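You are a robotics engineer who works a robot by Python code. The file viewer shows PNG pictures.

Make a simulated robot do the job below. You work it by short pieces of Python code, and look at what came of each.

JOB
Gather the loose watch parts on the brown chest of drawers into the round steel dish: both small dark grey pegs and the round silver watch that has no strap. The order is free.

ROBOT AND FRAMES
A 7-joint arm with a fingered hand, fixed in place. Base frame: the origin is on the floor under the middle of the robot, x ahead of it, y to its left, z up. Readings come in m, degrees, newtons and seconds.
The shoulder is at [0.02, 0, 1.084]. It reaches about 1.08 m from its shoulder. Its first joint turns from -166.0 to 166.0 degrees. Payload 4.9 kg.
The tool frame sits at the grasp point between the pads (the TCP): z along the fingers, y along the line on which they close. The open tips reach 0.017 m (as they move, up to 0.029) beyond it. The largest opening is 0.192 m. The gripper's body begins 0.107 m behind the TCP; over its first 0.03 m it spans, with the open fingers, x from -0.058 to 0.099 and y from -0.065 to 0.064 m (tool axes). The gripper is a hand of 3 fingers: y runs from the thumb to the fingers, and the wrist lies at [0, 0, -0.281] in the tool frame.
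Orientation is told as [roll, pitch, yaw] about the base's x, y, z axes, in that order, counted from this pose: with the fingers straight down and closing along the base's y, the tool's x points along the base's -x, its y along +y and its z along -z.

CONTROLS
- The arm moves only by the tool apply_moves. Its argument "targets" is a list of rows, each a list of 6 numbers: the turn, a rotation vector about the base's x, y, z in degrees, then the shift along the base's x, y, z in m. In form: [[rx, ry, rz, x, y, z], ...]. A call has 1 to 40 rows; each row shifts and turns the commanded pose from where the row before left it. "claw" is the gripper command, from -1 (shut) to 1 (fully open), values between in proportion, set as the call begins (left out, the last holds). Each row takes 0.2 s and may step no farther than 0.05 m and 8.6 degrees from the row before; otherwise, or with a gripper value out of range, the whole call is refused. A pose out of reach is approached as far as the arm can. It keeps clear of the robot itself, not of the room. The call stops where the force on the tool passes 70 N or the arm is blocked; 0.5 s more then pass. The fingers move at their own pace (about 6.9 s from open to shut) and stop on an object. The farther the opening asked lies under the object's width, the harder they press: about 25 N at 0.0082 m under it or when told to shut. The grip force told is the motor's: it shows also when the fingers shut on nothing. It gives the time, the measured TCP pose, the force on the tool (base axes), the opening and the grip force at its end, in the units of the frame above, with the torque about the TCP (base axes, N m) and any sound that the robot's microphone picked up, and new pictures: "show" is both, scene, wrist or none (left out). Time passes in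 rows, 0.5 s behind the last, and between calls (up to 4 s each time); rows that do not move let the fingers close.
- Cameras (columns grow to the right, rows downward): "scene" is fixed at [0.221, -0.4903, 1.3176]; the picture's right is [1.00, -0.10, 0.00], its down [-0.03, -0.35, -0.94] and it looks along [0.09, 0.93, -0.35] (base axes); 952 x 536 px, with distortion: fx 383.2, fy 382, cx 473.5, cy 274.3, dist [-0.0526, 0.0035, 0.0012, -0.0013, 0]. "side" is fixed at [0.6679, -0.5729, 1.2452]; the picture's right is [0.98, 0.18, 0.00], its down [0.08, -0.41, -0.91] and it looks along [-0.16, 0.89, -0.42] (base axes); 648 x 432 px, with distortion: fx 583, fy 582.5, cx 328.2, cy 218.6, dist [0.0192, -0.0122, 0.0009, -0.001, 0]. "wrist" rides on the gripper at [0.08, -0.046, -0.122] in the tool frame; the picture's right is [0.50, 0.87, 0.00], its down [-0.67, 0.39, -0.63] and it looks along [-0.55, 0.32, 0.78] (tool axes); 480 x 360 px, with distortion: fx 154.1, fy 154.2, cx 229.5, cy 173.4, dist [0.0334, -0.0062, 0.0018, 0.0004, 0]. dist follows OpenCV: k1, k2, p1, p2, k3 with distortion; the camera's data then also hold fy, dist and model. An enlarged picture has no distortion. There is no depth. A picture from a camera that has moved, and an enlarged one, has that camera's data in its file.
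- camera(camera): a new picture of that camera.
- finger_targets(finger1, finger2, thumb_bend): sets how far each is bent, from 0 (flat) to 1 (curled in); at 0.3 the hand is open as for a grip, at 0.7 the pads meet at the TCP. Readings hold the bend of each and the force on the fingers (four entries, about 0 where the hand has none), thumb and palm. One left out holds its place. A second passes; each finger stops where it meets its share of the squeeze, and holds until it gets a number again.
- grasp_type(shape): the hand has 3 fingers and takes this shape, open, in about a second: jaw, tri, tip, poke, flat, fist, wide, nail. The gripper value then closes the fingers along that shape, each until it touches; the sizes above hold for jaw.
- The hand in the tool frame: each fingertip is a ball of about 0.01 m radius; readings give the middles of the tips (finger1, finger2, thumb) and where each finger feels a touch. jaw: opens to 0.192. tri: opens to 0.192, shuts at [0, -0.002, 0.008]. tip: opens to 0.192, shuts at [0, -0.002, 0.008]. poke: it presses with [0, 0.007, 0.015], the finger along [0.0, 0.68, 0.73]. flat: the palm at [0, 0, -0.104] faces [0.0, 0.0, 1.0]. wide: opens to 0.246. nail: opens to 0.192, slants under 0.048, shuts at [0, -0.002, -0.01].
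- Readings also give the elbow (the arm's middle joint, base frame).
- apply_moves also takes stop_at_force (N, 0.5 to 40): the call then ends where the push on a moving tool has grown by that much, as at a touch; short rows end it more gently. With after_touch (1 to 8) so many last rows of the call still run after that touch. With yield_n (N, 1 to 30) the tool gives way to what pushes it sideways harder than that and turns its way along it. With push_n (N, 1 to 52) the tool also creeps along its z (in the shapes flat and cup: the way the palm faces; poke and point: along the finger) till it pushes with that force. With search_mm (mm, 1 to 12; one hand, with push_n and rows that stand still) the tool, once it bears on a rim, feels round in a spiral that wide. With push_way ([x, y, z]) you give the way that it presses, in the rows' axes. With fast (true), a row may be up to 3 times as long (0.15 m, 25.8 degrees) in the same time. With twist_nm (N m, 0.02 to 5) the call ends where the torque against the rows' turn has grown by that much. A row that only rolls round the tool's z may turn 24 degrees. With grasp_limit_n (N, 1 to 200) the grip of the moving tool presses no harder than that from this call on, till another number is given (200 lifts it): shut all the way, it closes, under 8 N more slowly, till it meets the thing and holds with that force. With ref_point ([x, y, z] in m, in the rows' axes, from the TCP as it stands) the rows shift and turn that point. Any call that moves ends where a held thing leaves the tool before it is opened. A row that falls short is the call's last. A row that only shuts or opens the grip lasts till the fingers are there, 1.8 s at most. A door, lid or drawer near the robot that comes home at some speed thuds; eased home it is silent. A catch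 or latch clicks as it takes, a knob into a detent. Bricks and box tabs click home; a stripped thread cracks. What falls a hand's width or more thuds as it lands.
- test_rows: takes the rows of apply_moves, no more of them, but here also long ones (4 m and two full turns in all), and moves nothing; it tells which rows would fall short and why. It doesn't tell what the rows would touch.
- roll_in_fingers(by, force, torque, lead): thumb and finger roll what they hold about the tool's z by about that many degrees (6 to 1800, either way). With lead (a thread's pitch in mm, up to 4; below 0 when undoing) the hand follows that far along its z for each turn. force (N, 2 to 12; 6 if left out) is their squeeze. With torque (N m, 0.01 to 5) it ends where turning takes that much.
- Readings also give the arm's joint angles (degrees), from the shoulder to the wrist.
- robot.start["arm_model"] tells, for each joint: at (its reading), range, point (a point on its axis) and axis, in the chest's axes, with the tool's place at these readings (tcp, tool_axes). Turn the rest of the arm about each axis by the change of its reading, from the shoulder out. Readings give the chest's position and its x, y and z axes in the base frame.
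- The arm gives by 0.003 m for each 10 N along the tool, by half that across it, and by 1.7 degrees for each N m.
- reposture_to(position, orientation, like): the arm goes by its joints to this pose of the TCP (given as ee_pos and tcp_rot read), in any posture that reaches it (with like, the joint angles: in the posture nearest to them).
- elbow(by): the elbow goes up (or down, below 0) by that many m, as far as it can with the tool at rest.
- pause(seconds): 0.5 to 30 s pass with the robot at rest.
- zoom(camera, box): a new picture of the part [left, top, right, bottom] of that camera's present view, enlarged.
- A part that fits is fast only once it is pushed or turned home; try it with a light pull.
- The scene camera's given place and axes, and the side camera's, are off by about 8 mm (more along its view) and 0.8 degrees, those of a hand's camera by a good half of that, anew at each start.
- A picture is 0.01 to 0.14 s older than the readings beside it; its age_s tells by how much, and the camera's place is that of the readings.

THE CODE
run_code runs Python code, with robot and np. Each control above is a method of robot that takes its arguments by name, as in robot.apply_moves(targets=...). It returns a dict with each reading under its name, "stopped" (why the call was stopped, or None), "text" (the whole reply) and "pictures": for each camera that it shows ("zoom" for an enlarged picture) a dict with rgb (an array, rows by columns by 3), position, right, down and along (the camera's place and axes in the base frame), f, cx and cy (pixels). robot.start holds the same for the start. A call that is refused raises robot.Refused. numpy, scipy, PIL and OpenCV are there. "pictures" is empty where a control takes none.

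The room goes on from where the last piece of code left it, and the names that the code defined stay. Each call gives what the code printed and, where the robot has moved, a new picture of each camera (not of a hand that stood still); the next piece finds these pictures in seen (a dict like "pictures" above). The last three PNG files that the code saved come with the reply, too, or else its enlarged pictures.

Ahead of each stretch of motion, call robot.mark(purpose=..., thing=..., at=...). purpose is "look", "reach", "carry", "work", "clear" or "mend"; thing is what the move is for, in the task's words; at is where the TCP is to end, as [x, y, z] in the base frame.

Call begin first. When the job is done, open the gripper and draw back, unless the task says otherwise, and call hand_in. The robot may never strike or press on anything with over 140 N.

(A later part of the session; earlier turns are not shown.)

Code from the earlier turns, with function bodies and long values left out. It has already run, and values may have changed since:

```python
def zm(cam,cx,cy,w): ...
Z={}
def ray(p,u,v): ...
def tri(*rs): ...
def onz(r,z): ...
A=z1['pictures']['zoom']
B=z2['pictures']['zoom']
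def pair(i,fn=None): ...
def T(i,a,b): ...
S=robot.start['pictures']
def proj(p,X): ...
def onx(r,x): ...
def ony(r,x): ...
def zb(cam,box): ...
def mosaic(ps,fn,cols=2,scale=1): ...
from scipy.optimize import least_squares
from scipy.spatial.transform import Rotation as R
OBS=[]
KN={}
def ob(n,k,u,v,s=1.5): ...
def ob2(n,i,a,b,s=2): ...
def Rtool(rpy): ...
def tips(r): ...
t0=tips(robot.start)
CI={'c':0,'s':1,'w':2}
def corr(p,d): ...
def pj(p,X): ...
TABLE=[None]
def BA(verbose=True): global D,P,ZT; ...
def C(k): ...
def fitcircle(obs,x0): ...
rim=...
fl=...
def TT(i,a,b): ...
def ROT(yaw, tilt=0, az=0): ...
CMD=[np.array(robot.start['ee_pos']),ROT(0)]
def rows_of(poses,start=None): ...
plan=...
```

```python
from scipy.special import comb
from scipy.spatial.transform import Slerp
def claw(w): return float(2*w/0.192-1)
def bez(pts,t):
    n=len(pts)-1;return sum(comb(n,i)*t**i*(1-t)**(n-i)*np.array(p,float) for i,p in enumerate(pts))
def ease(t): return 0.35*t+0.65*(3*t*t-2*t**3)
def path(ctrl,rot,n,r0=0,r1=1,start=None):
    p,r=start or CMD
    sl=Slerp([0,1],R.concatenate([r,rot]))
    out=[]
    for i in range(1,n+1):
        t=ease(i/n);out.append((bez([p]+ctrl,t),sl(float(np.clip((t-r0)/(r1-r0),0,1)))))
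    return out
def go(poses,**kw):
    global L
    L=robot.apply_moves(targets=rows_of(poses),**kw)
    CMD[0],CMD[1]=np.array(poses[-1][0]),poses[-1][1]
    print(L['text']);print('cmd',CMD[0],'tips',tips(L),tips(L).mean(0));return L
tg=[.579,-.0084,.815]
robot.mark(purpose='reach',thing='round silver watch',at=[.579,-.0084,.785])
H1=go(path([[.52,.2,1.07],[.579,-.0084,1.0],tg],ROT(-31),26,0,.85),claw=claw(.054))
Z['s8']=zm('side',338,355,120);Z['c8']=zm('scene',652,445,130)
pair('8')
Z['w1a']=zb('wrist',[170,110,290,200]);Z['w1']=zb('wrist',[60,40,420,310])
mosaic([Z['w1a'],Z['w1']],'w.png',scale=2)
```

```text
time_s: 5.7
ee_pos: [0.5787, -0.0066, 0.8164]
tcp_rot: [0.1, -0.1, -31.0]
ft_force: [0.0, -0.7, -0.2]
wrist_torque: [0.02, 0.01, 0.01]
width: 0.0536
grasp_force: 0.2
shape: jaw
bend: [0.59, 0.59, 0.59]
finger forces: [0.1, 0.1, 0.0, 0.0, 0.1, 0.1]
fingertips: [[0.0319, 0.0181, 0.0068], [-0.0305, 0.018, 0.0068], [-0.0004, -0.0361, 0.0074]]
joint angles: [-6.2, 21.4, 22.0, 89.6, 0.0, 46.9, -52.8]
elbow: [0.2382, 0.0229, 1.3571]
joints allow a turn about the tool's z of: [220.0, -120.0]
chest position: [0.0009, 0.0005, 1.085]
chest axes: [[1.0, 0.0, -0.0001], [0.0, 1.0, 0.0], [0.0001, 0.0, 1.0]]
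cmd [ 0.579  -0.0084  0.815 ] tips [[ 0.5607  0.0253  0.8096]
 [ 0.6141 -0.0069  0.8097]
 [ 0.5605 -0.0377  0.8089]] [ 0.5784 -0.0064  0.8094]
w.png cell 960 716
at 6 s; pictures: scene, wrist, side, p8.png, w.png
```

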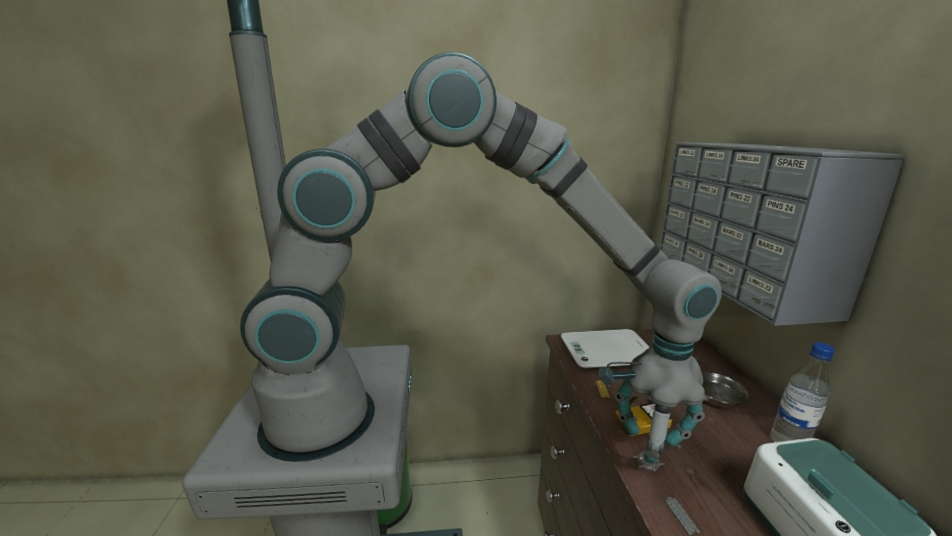

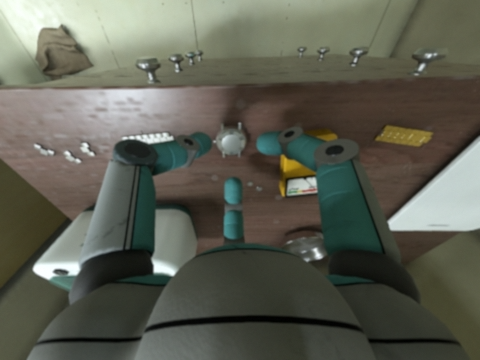

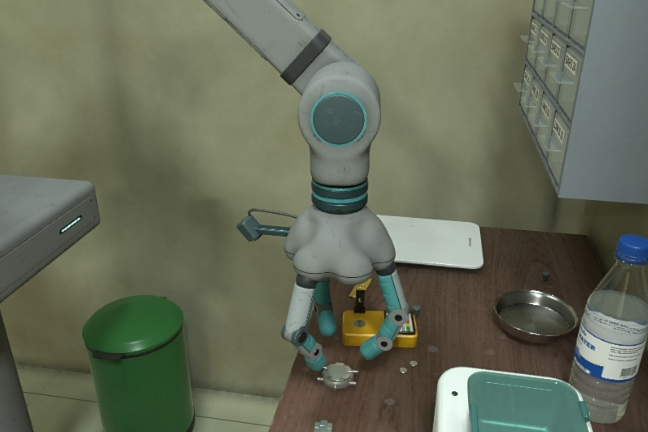

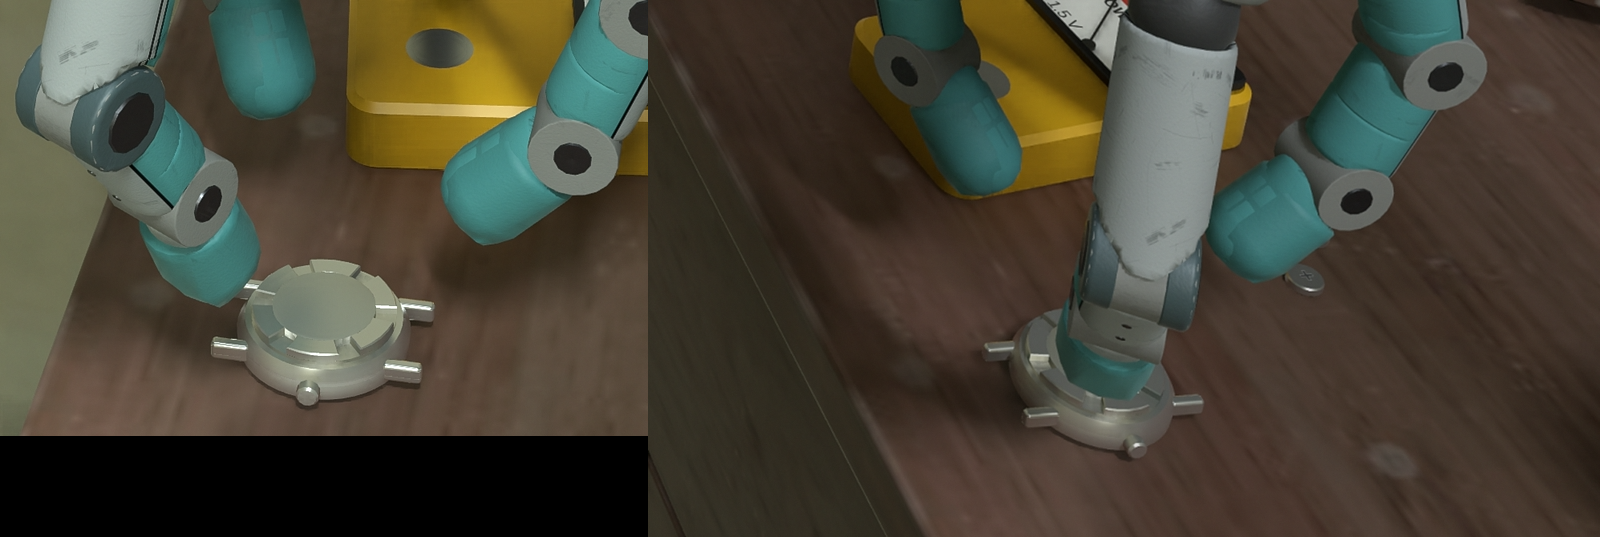

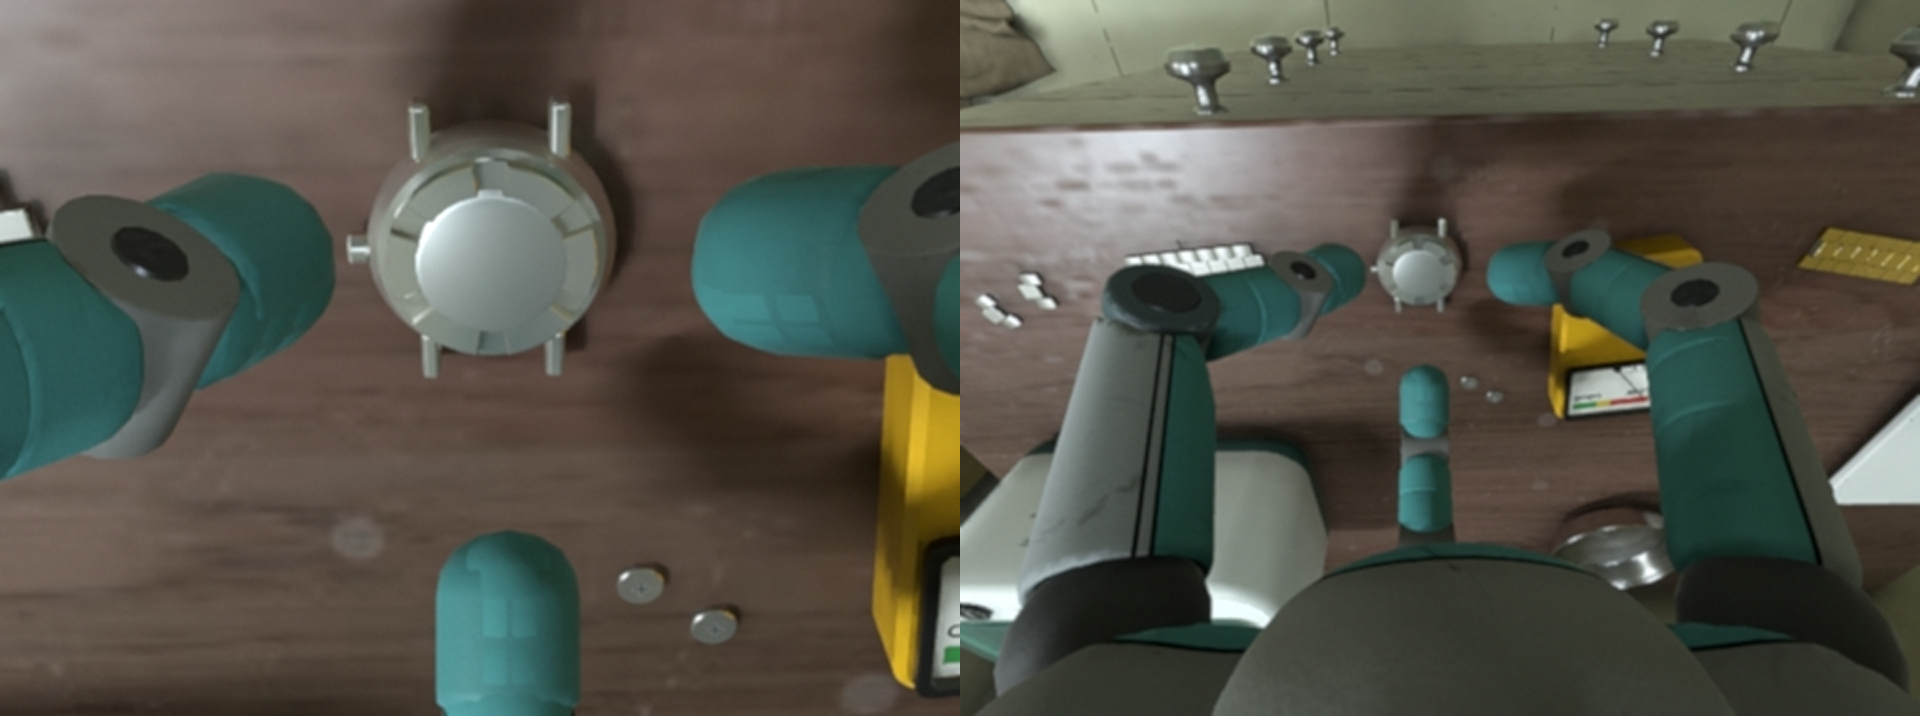

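```python
for n,uv,s in [('watch',(491,264),1),('crown',(350,249),1.5),('cell2',(641,587),1),('cell1',(714,628),1),('t_spot4',(358,538),1.5),('f21',(508,600),3),('f11',(785,265),4),('th1',(245,268),5),('t_spot5',(870,693),2)]:
    ob(n,'w1a',uv[0]/2,uv[1]/2,s)
ob('t_spot4','c8',1392-648,460,3);ob('t_spot4','sA',193,354,1.5)
ob('t_spot5','sA',287,241,1);ob('t_spot5','cB',461,251,1)
ob2('f21','8',(490,195),(1255,232),4);ob2('f11','8',(268,75),(977,152),4);ob('th1','s8',212,255,5)
for n,t in zip(['f11','f21','th1'],tips(H1)):KN[n]=(t,0.001)
BA()
print(Z['w1a']['position'],Rtool(H1['tcp_rot']).T@(Z['w1a']['position']-H1['ee_pos']))
Z['s9']=zm('side',372,343,60);mosaic([Z['s9']],'s9.png',1,2)
```

```text
cost 12.005180784844166 zt 0.7607800683886322 0.0009945614996436695
[[-0.0001 -0.0023  0.0013 -0.0008 -0.0078  0.0023]
 [-0.0009 -0.0011  0.0074 -0.0057  0.0018 -0.0046]
 [-0.0019  0.0039 -0.0031 -0.0005 -0.0042  0.0045]]
cabF [0.8072 0.4314 1.0006] [0.0019 0.0057 0.002 ]
cabN [0.806  0.0413 1.0009] [0.0015 0.0024 0.0015]
cell1 [0.6682 0.0359 0.7638] [0.0009 0.0009 0.001 ]
cell2 [0.6564 0.0201 0.7637] [0.0009 0.0008 0.001 ]
crown [ 0.5787 -0.0309  0.7662] [0.0007 0.0008 0.0009]
dish [0.8265 0.1431 0.7728] [0.0015 0.0016 0.0013]
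f10 [0.3122 0.5013 1.0652] [0.0009 0.0012 0.0009]
f11 [0.5598 0.0263 0.8093] [0.0007 0.0007 0.0008]
f20 [0.4952 0.5008 1.0657] [0.0009 0.001  0.0009]
f21 [ 0.6151 -0.0073  0.8093] [0.0007 0.0007 0.0008]
led [ 0.7077 -0.1278  0.8647] [0.0011 0.0011 0.0012]
needle [0.6311 0.0928 0.7816] [0.0008 0.0009 0.0009]
pad [0.5923 0.0829 0.7811] [0.0008 0.0009 0.0009]
peg1 [0.6664 0.1448 0.7752] [0.0009 0.0011 0.001 ]
peg2 [0.8635 0.281  0.7752] [0.0016 0.0019 0.001 ]
peg2foot [0.8639 0.2808 0.7608] [0.0017 0.0019 0.001 ]
screw0 [0.4037 0.3473 1.1204] [0.0009 0.0026 0.001 ]
t_spot2 [0.8695 0.2648 0.7608] [0.0017 0.0019 0.001 ]
t_spot3 [0.5364 0.0023 0.7608] [0.0008 0.0011 0.001 ]
t_spot4 [ 0.6443 -0.0357  0.7608] [0.0009 0.0009 0.001 ]
t_spot5 [0.6921 0.0724 0.7608] [0.001  0.0011 0.001 ]
tare [0.5734 0.3056 0.7794] [0.001  0.0011 0.0011]
th0 [0.4038 0.3425 1.0654] [0.0008 0.0011 0.0009]
th1 [ 0.5597 -0.0384  0.8086] [0.0007 0.0008 0.0008]
watch [ 0.5788 -0.0086  0.773 ] [0.0007 0.0007 0.0009]
[ 0.4858 -0.0064  0.9388] [ 0.0795 -0.0475 -0.1226]
s9.png cell 1296 872
at 6 s; pictures: s9.png
```

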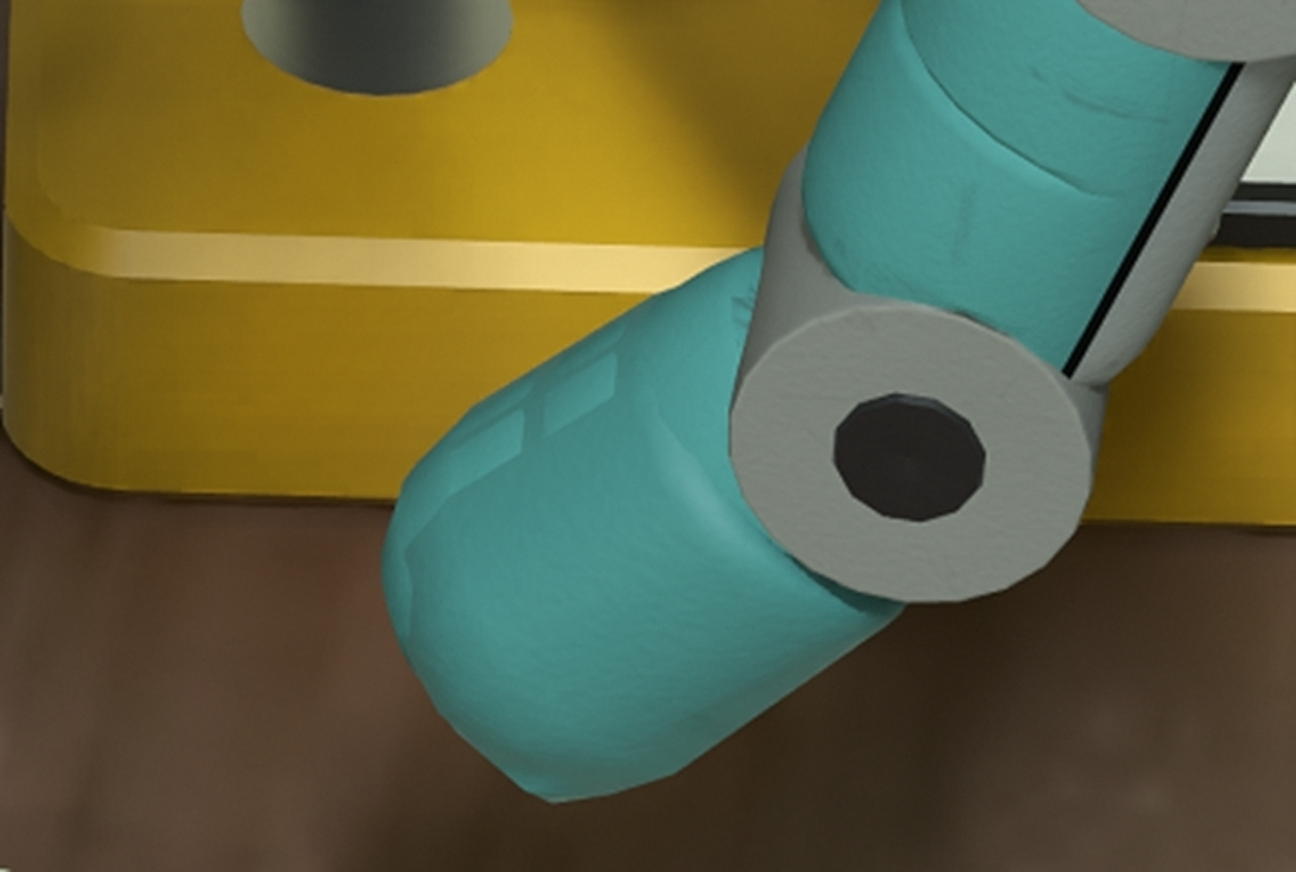

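```python
p0=CMD[0].copy();r=CMD[1]
ps=[(p0+[.0004*min(1,i/3),-.002*min(1,i/3),-.005*i],r) for i in range(1,7)]
ps+=[(ps[-1][0]+[0,0,-.0015*i],r) for i in range(1,9)]
G1=go(ps,claw=claw(.049),stop_at_force=3)
Z['s10']=zm('side',338,368,110);Z['c10']=zm('scene',650,455,110)
pair('10')
Z['w2a']=zb('wrist',[170,120,290,210]);mosaic([Z['w2a']],'w.png',1,2)
```

```text
time_s: 8.8
ee_pos: [0.5794, -0.0105, 0.778]
tcp_rot: [0.2, -0.1, -31.0]
ft_force: [0.2, -1.0, 1.4]
wrist_torque: [0.02, 0.05, 0.03]
width: 0.0505
grasp_force: 0.1
shape: jaw
bend: [0.6, 0.6, 0.59]
finger forces: [0.9, 0.2, 0.0, 0.0, 0.0, 0.0]
fingertips: [[0.0303, 0.0166, 0.0066], [-0.0295, 0.0172, 0.0069], [0.0006, -0.0337, 0.007]]
touch: [[0.0282, 0.0168, 0.0195], -, -]
joint angles: [-5.9, 24.6, 23.6, 88.5, 0.0, 43.2, -53.1]
elbow: [0.2578, 0.0224, 1.3405]
joints allow a turn about the tool's z of: [220.0, -120.0]
chest position: [0.0009, 0.0005, 1.085]
chest axes: [[1.0, 0.0, -0.0001], [0.0, 1.0, 0.0], [0.0001, 0.0, 1.0]]
stopped in row 13: the force on the tool changed by as much as was asked; the commanded pose now lies on the row's line, as far along as the tool got
cmd [ 0.5794 -0.0104  0.773 ] tips [[ 0.562   0.0193  0.7714]
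 [ 0.6136 -0.0109  0.7712]
 [ 0.5616 -0.0391  0.7709]] [ 0.579  -0.0102  0.7712]
w.png cell 960 716
at 9 s; pictures: scene, wrist, side, p10.png, w.png
```

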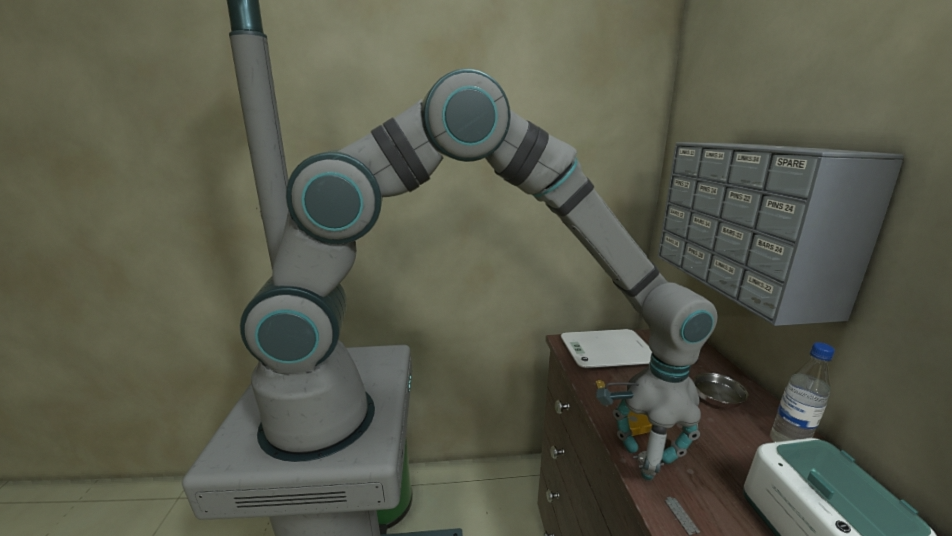

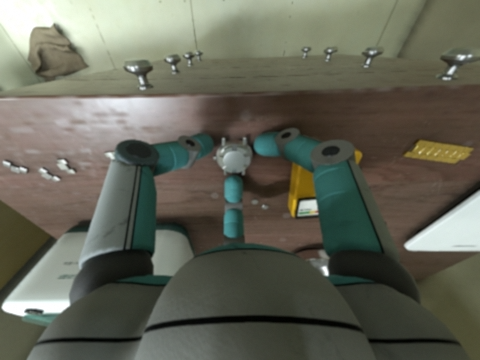

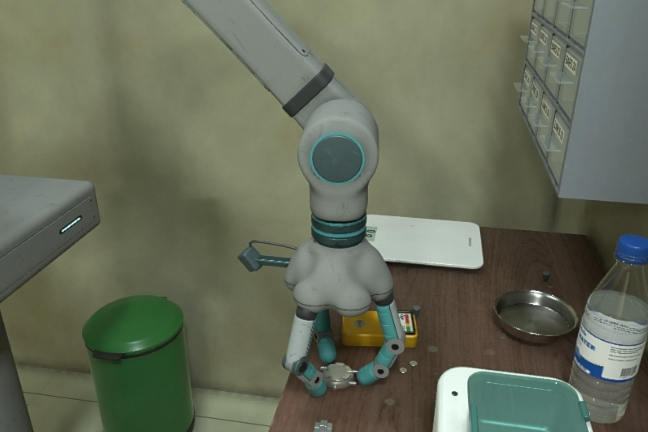

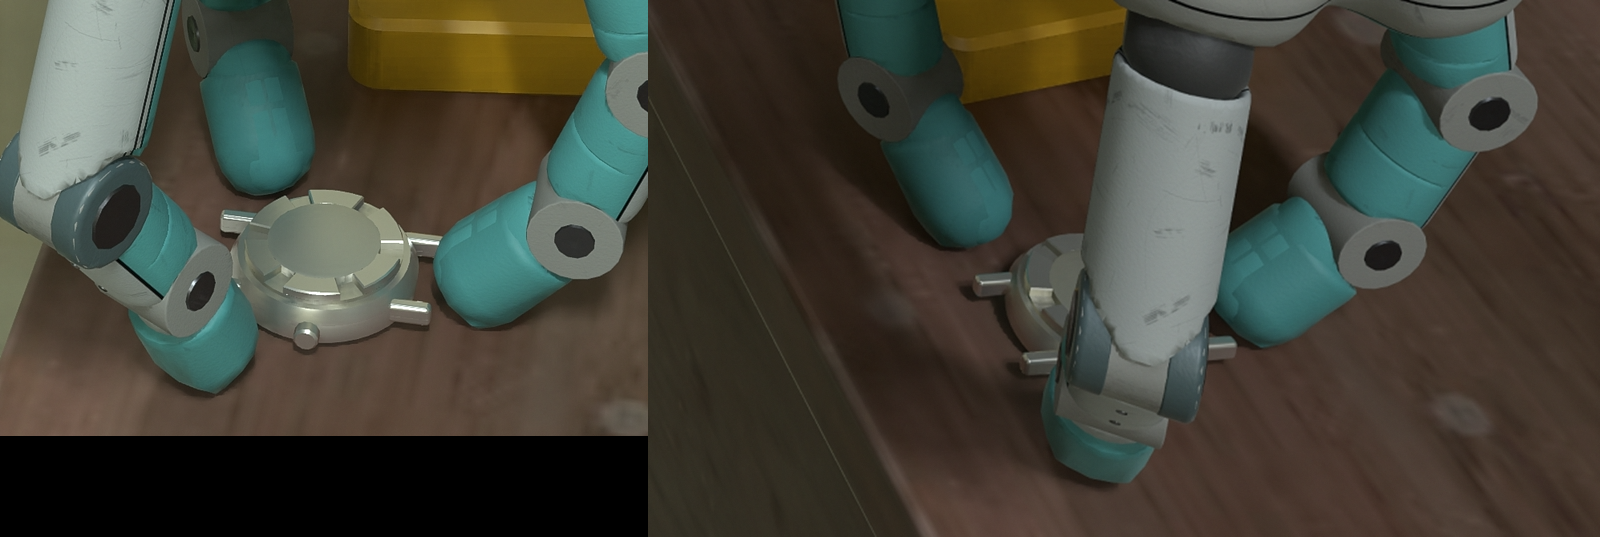

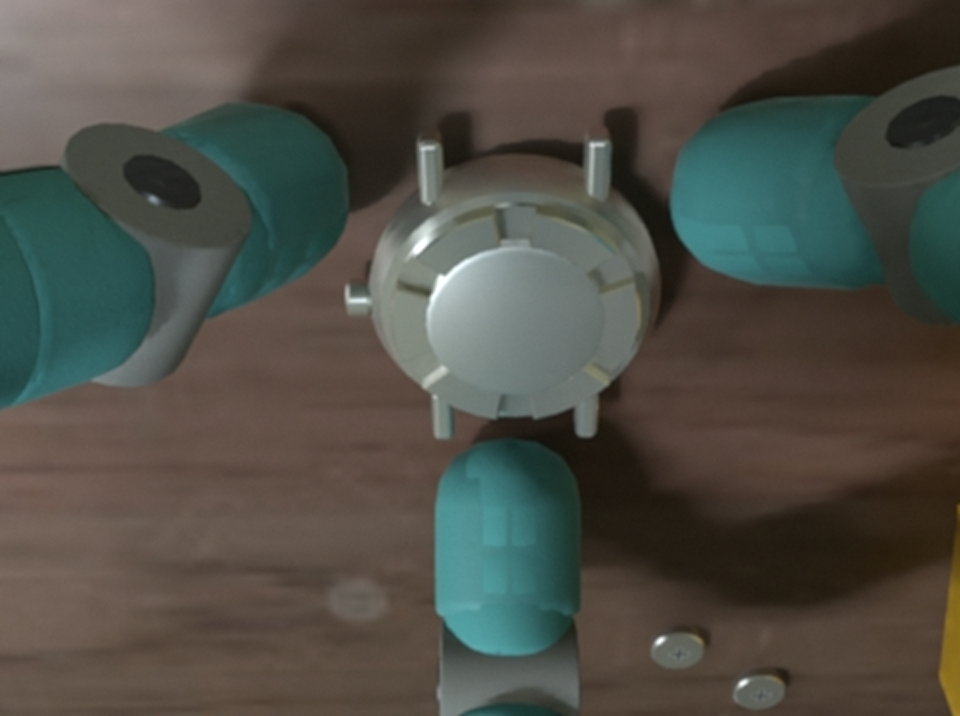

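```python
CMD[0]=np.array([.5794,-.0104,.7777])
p0=CMD[0].copy()
G2=go([(p0+[0,.001,0],r)]*5,claw=-1,grasp_limit_n=8)
Z['s10']=zm('side',338,368,110);Z['c10']=zm('scene',650,455,110)
pair('10')
Z['w2b']=zb('wrist',[170,120,290,210]);mosaic([Z['w2b']],'w.png',1,2)
```

```text
time_s: 10.8
ee_pos: [0.5777, -0.0095, 0.7795]
tcp_rot: [0.1, -0.1, -31.0]
ft_force: [0.7, 0.6, 1.8]
mean force: [0.5, 0.38, 1.46]
wrist_torque: [0.01, -0.01, -0.06]
width: 0.0339
grasp_force: 5.0
shape: jaw
bend: [0.64, 0.64, 0.63]
finger forces: [3.2, 3.8, 0.1, 0.0, 3.4, 0.0]
fingertips: [[0.022, 0.0121, 0.0075], [-0.0221, 0.0133, 0.0071], [0.0004, -0.0259, 0.007]]
touch: [[0.0167, 0.0092, 0.0106], [-0.015, 0.0097, 0.0103], [0.0014, -0.0185, 0.0108]]
joint angles: [-6.0, 24.4, 23.6, 88.7, -0.1, 43.2, -52.9]
elbow: [0.2528, 0.0228, 1.3395]
joints allow a turn about the tool's z of: [220.0, -120.0]
chest position: [0.0009, 0.0005, 1.085]
chest axes: [[1.0, 0.0, 0.0], [0.0, 1.0, 0.0], [0.0, 0.0, 1.0]]
cmd [ 0.5794 -0.0094  0.7777] tips [[ 0.5651  0.0122  0.772 ]
 [ 0.6035 -0.0095  0.7725]
 [ 0.564  -0.0315  0.7725]] [ 0.5775 -0.0096  0.7723]
w.png cell 960 716
at 11 s; pictures: scene, wrist, side, p10.png, w.png
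```

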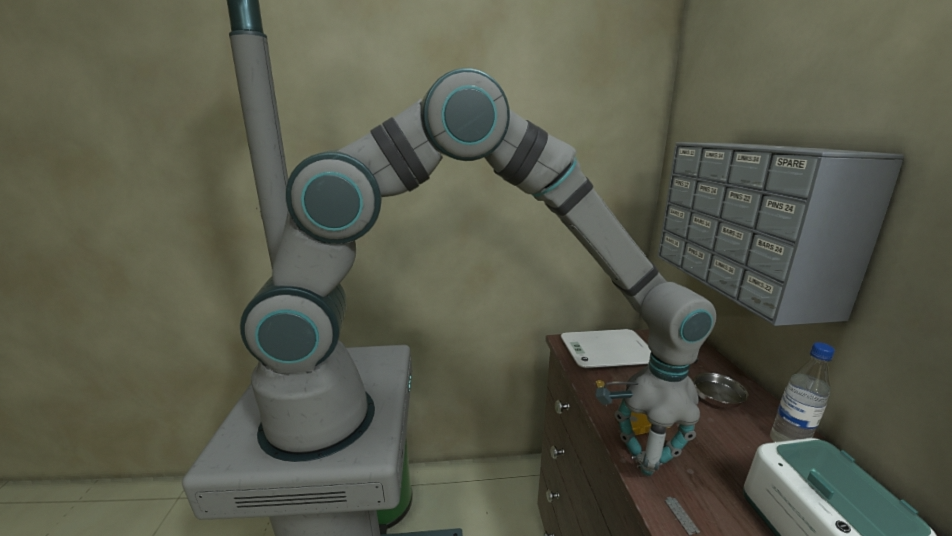

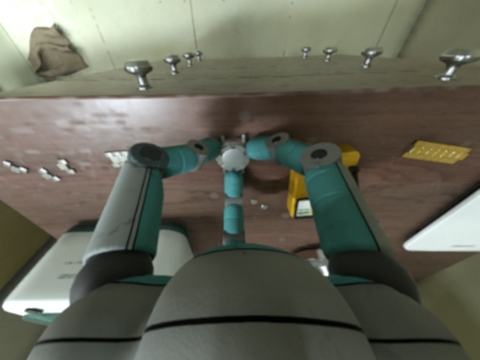

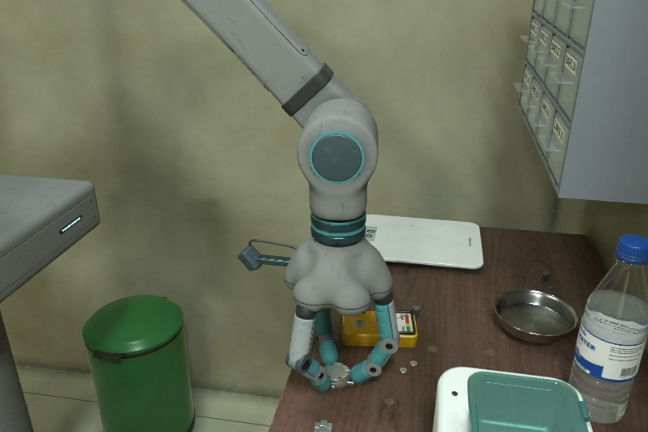

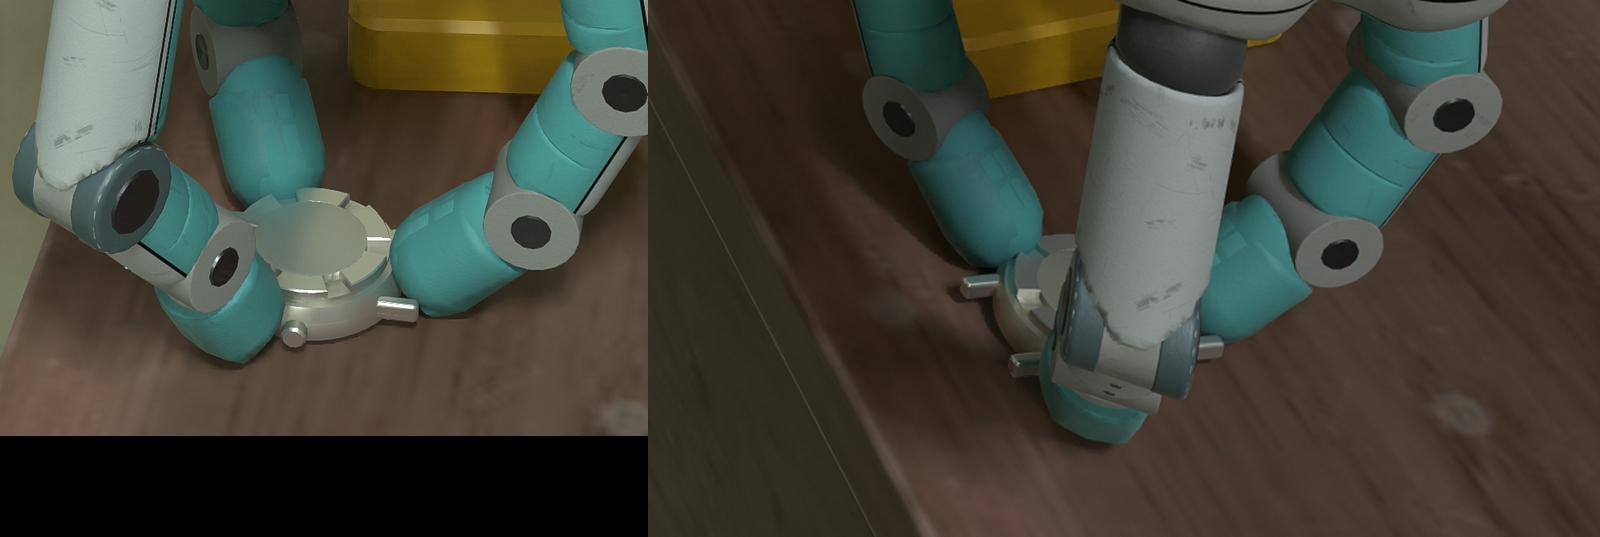

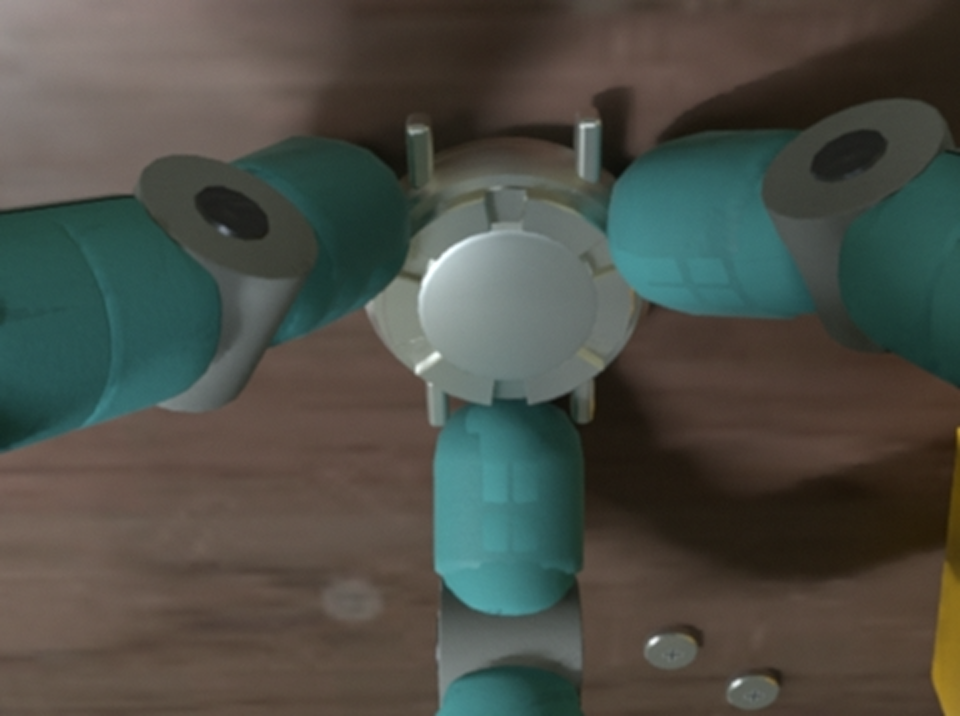

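```python
robot.mark(purpose='carry',thing='round silver watch',at=[.824,.143,.803])
p0=CMD[0].copy()
G3=go([(p0+[0,0,z],r) for z in (.003,.008,.015,.023,.031,.04)])
Z['s11']=zm('side',338,350,110);Z['c11']=zm('scene',652,440,110)
pair('11')
Z['w3']=zb('wrist',[170,120,290,210]);mosaic([Z['w3']],'w.png',1,2)
```

```text
time_s: 11.9
ee_pos: [0.5764, -0.0098, 0.8016]
tcp_rot: [0.2, -0.1, -31.0]
ft_force: [0.4, -0.7, -0.4]
wrist_torque: [0.03, -0.03, -0.01]
width: 0.0232
grasp_force: 0.1
shape: jaw
bend: [0.66, 0.66, 0.65]
finger forces: [0.1, 0.0, 0.1, 0.0, 0.0, 0.1]
fingertips: [[0.0168, 0.0102, 0.0071], [-0.0171, 0.0101, 0.0073], [-0.0001, -0.0207, 0.0072]]
joint angles: [-6.1, 22.3, 22.8, 89.4, 0.0, 45.3, -52.9]
elbow: [0.2445, 0.0235, 1.3493]
joints allow a turn about the tool's z of: [220.0, -120.0]
chest position: [0.0009, 0.0005, 1.085]
chest axes: [[1.0, 0.0, -0.0001], [0.0, 1.0, 0.0], [0.0001, 0.0, 1.0]]
stopped in row 5: the held thing left the tool; the commanded pose is now the measured one
cmd [ 0.5794 -0.0094  0.8177] tips [[ 0.5673  0.0076  0.7945]
 [ 0.5963 -0.0099  0.7944]
 [ 0.5658 -0.0276  0.7943]] [ 0.5765 -0.01    0.7944]
w.png cell 960 716
at 12 s; pictures: scene, wrist, side, p11.png, w.png
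```

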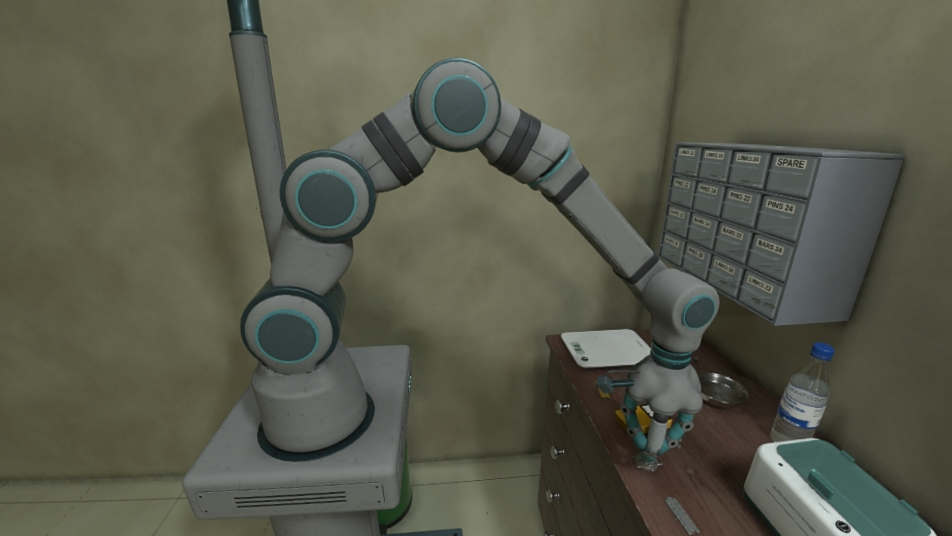

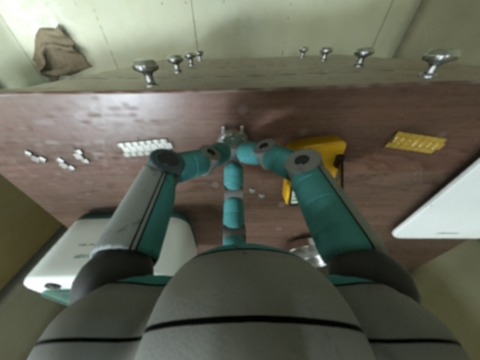

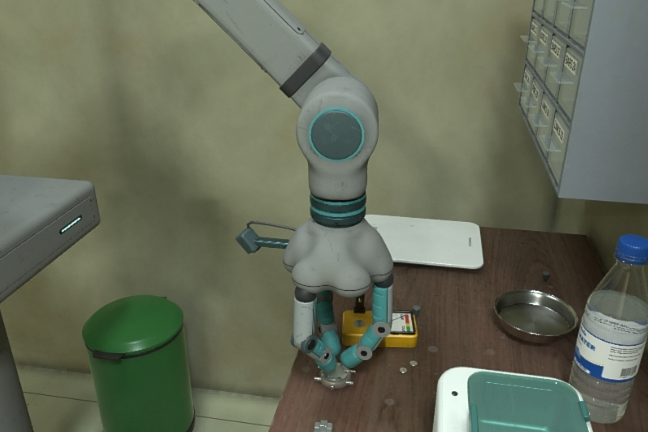

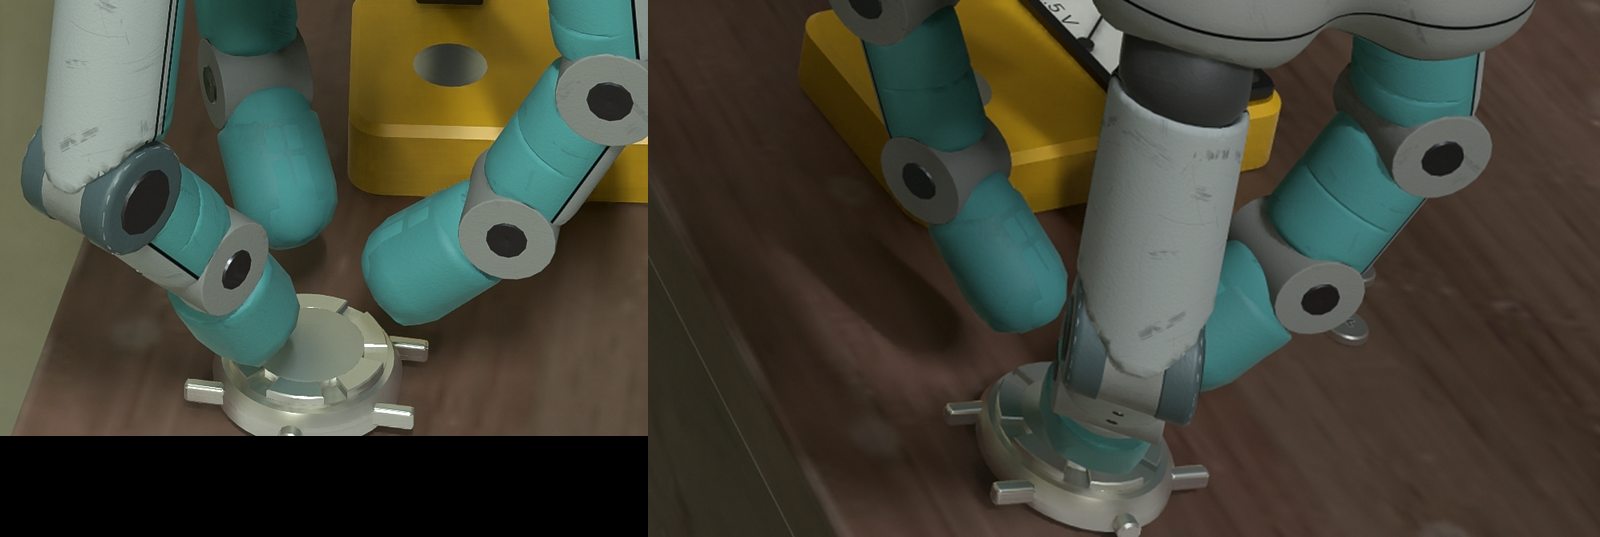

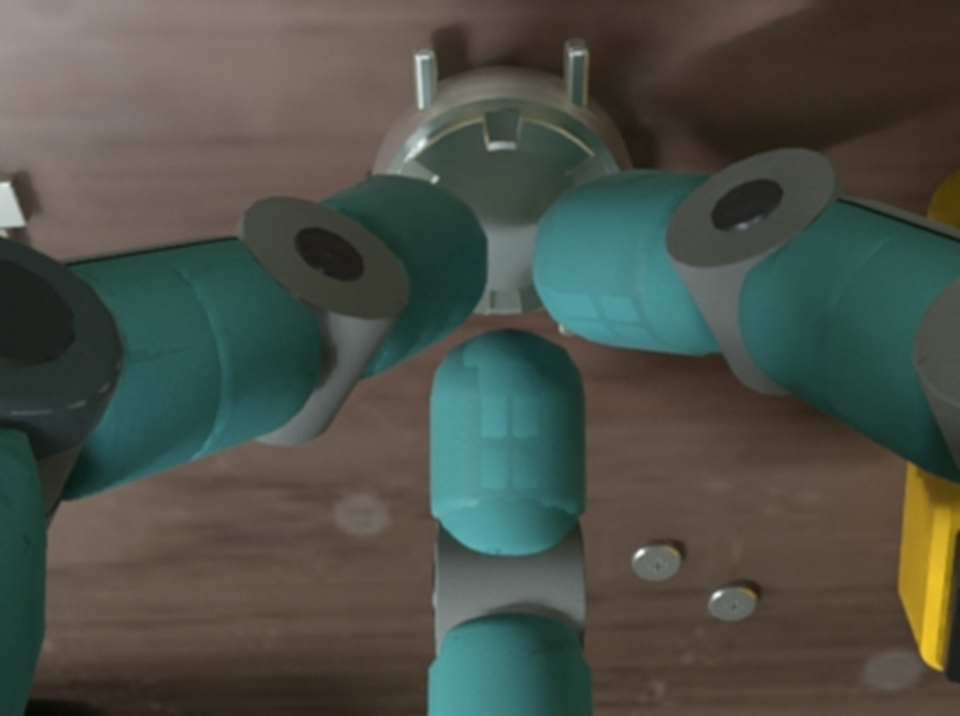

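```python
CMD[0]=np.array(G3['ee_pos'])
robot.mark(purpose='mend',thing='round silver watch',at=[.577,-.0095,.765])
N0=robot.grasp_type(shape='nail');print(N0['text'])
```

```text
time_s: 13.4
ee_pos: [0.5763, -0.0098, 0.8016]
tcp_rot: [0.1, -0.1, -31.0]
ft_force: [-0.6, -0.8, 0.0]
wrist_torque: [-0.02, -0.01, 0.0]
width: 0.1823
grasp_force: 0.1
shape: nail
bend: [0.31, 0.31, 0.32]
finger forces: [0.0, 0.0, 0.0, 0.0, 0.0, 0.1]
fingertips: [[0.0888, 0.0512, 0.0093], [-0.0894, 0.0511, 0.0094], [0.0001, -0.1024, 0.0103]]
joint angles: [-6.1, 22.3, 22.8, 89.4, 0.0, 45.3, -52.9]
elbow: [0.2445, 0.0235, 1.3493]
chest position: [0.0009, 0.0005, 1.085]
chest axes: [[1.0, 0.0, -0.0001], [0.0, 1.0, 0.0], [0.0001, 0.0, 1.0]]
at 13 s; pictures: scene, wrist, side
```

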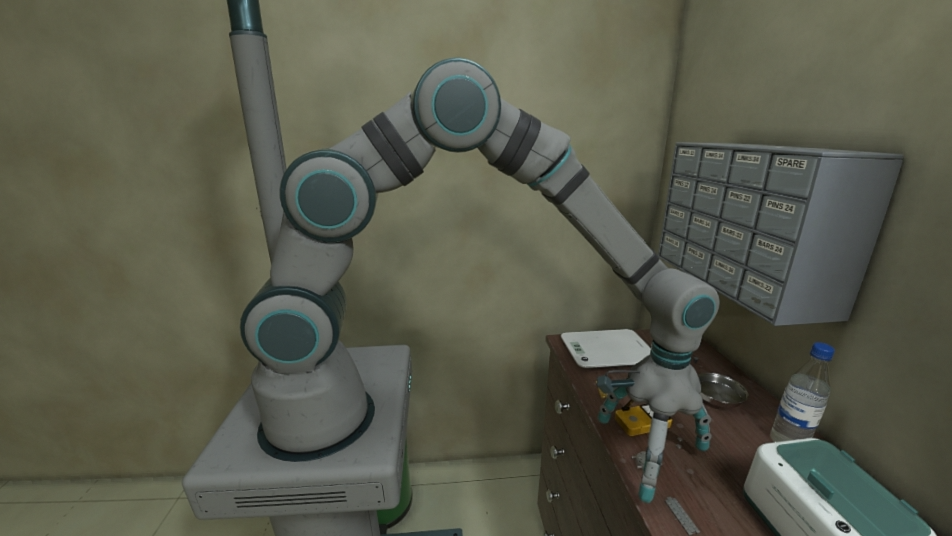

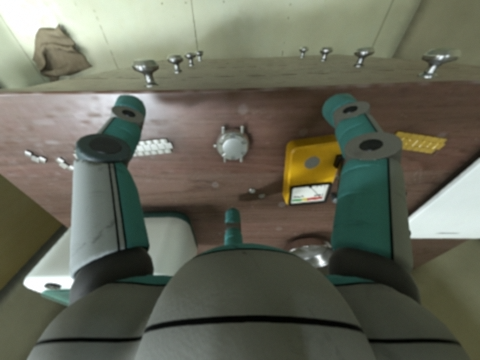

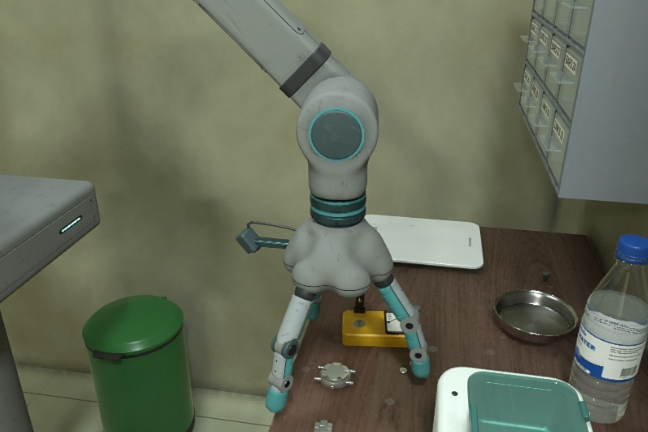

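```python
Z['s12']=zm('side',338,376,72);Z['w4']=zb('wrist',[192,115,272,175])
mosaic([Z['s12'],Z['w4']],'w.png',2,1.5)
```

```text
w.png cell 972 654
at 14 s; pictures: w.png
```

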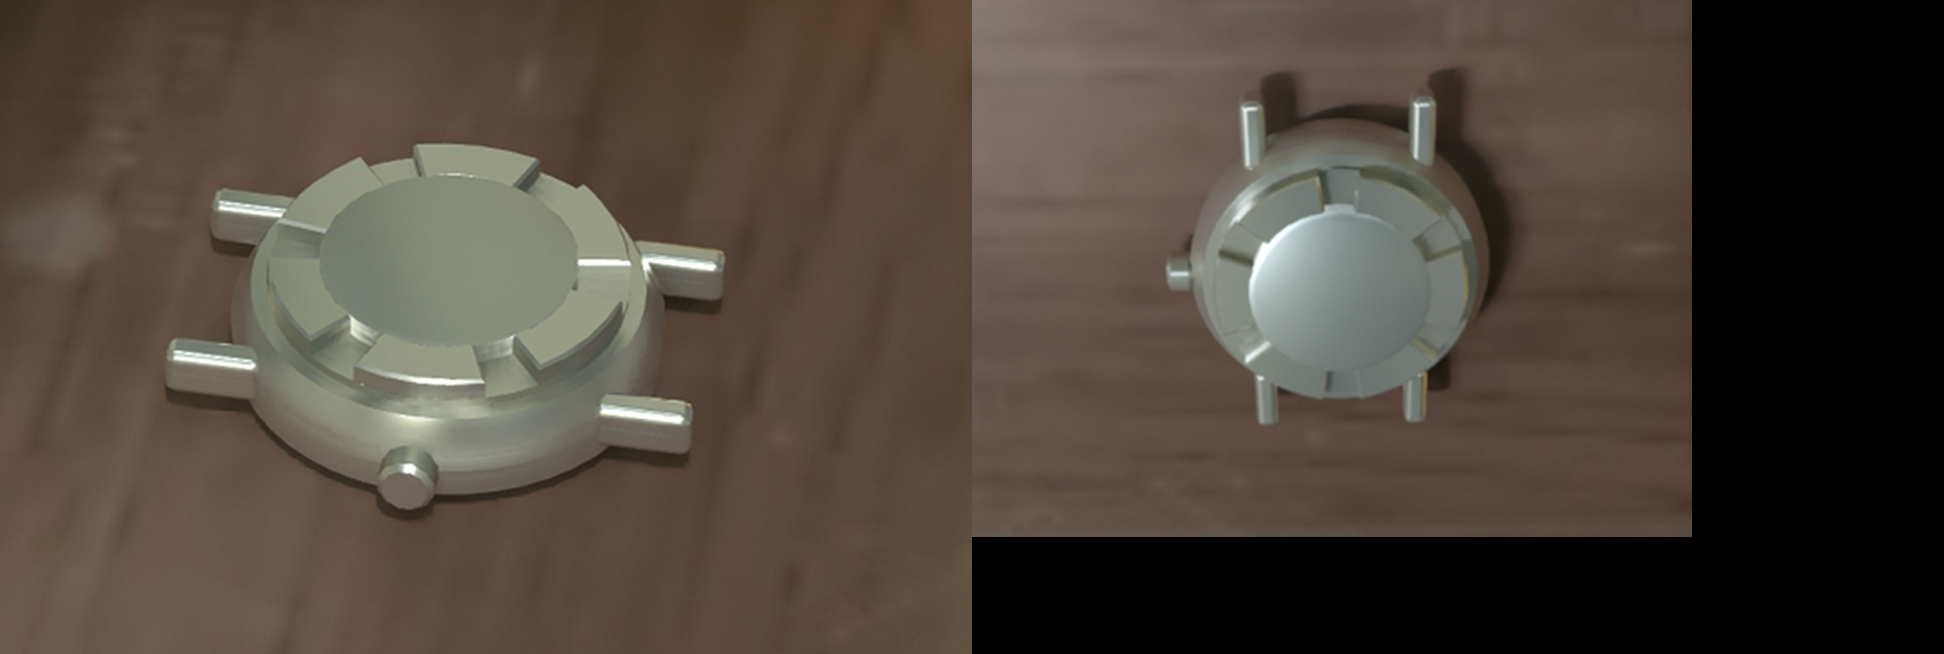

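```python
W=tri(ray(C('s12'),448/1.5,259/1.5),ray(C('w4'),(1340-972)/1.5,292/1.5));print(W)
W=W[0]
p0=CMD[0].copy();tg=np.array([W[0],W[1],.789])
ps=[(p0+(tg-p0)*(i/24)**2,r) for i in range(1,25)]
N1=go(ps,claw=claw(.048))
Z['s13']=zm('side',338,356,130);Z['c13']=zm('scene',652,445,130)
pair('13')
Z['w5']=zb('wrist',[160,110,304,218]);mosaic([Z['w5']],'w.png',1,2)
```

```text
(array([ 0.5755, -0.0086,  0.7731]), [0.0001, 0.0001])
time_s: 21.0
ee_pos: [0.5766, -0.0091, 0.7901]
tcp_rot: [0.1, -0.1, -31.0]
ft_force: [0.5, 0.0, 0.0]
wrist_torque: [0.01, -0.01, 0.03]
width: 0.0477
grasp_force: 0.1
shape: nail
bend: [0.65, 0.65, 0.52]
finger forces: [0.1, 0.0, 0.0, 0.1, 0.1, 0.0]
fingertips: [[0.0291, 0.017, -0.0098], [-0.0293, 0.0171, -0.0107], [0.0, -0.0341, -0.0104]]
joint angles: [-6.2, 23.2, 23.4, 89.2, 0.0, 44.1, -52.8]
elbow: [0.2478, 0.026, 1.3445]
joints allow a turn about the tool's z of: [220.0, -120.0]
chest position: [0.0009, 0.0005, 1.085]
chest axes: [[1.0, 0.0, -0.0001], [0.0, 1.0, 0.0], [0.0001, 0.0, 1.0]]
cmd [ 0.5755 -0.0086  0.789 ] tips [[ 0.5604  0.0205  0.7999]
 [ 0.6105 -0.0095  0.8009]
 [ 0.559  -0.0383  0.8004]] [ 0.5766 -0.0091  0.8004]
w.png cell 960 716
at 21 s; pictures: scene, wrist, side, p13.png, w.png
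```

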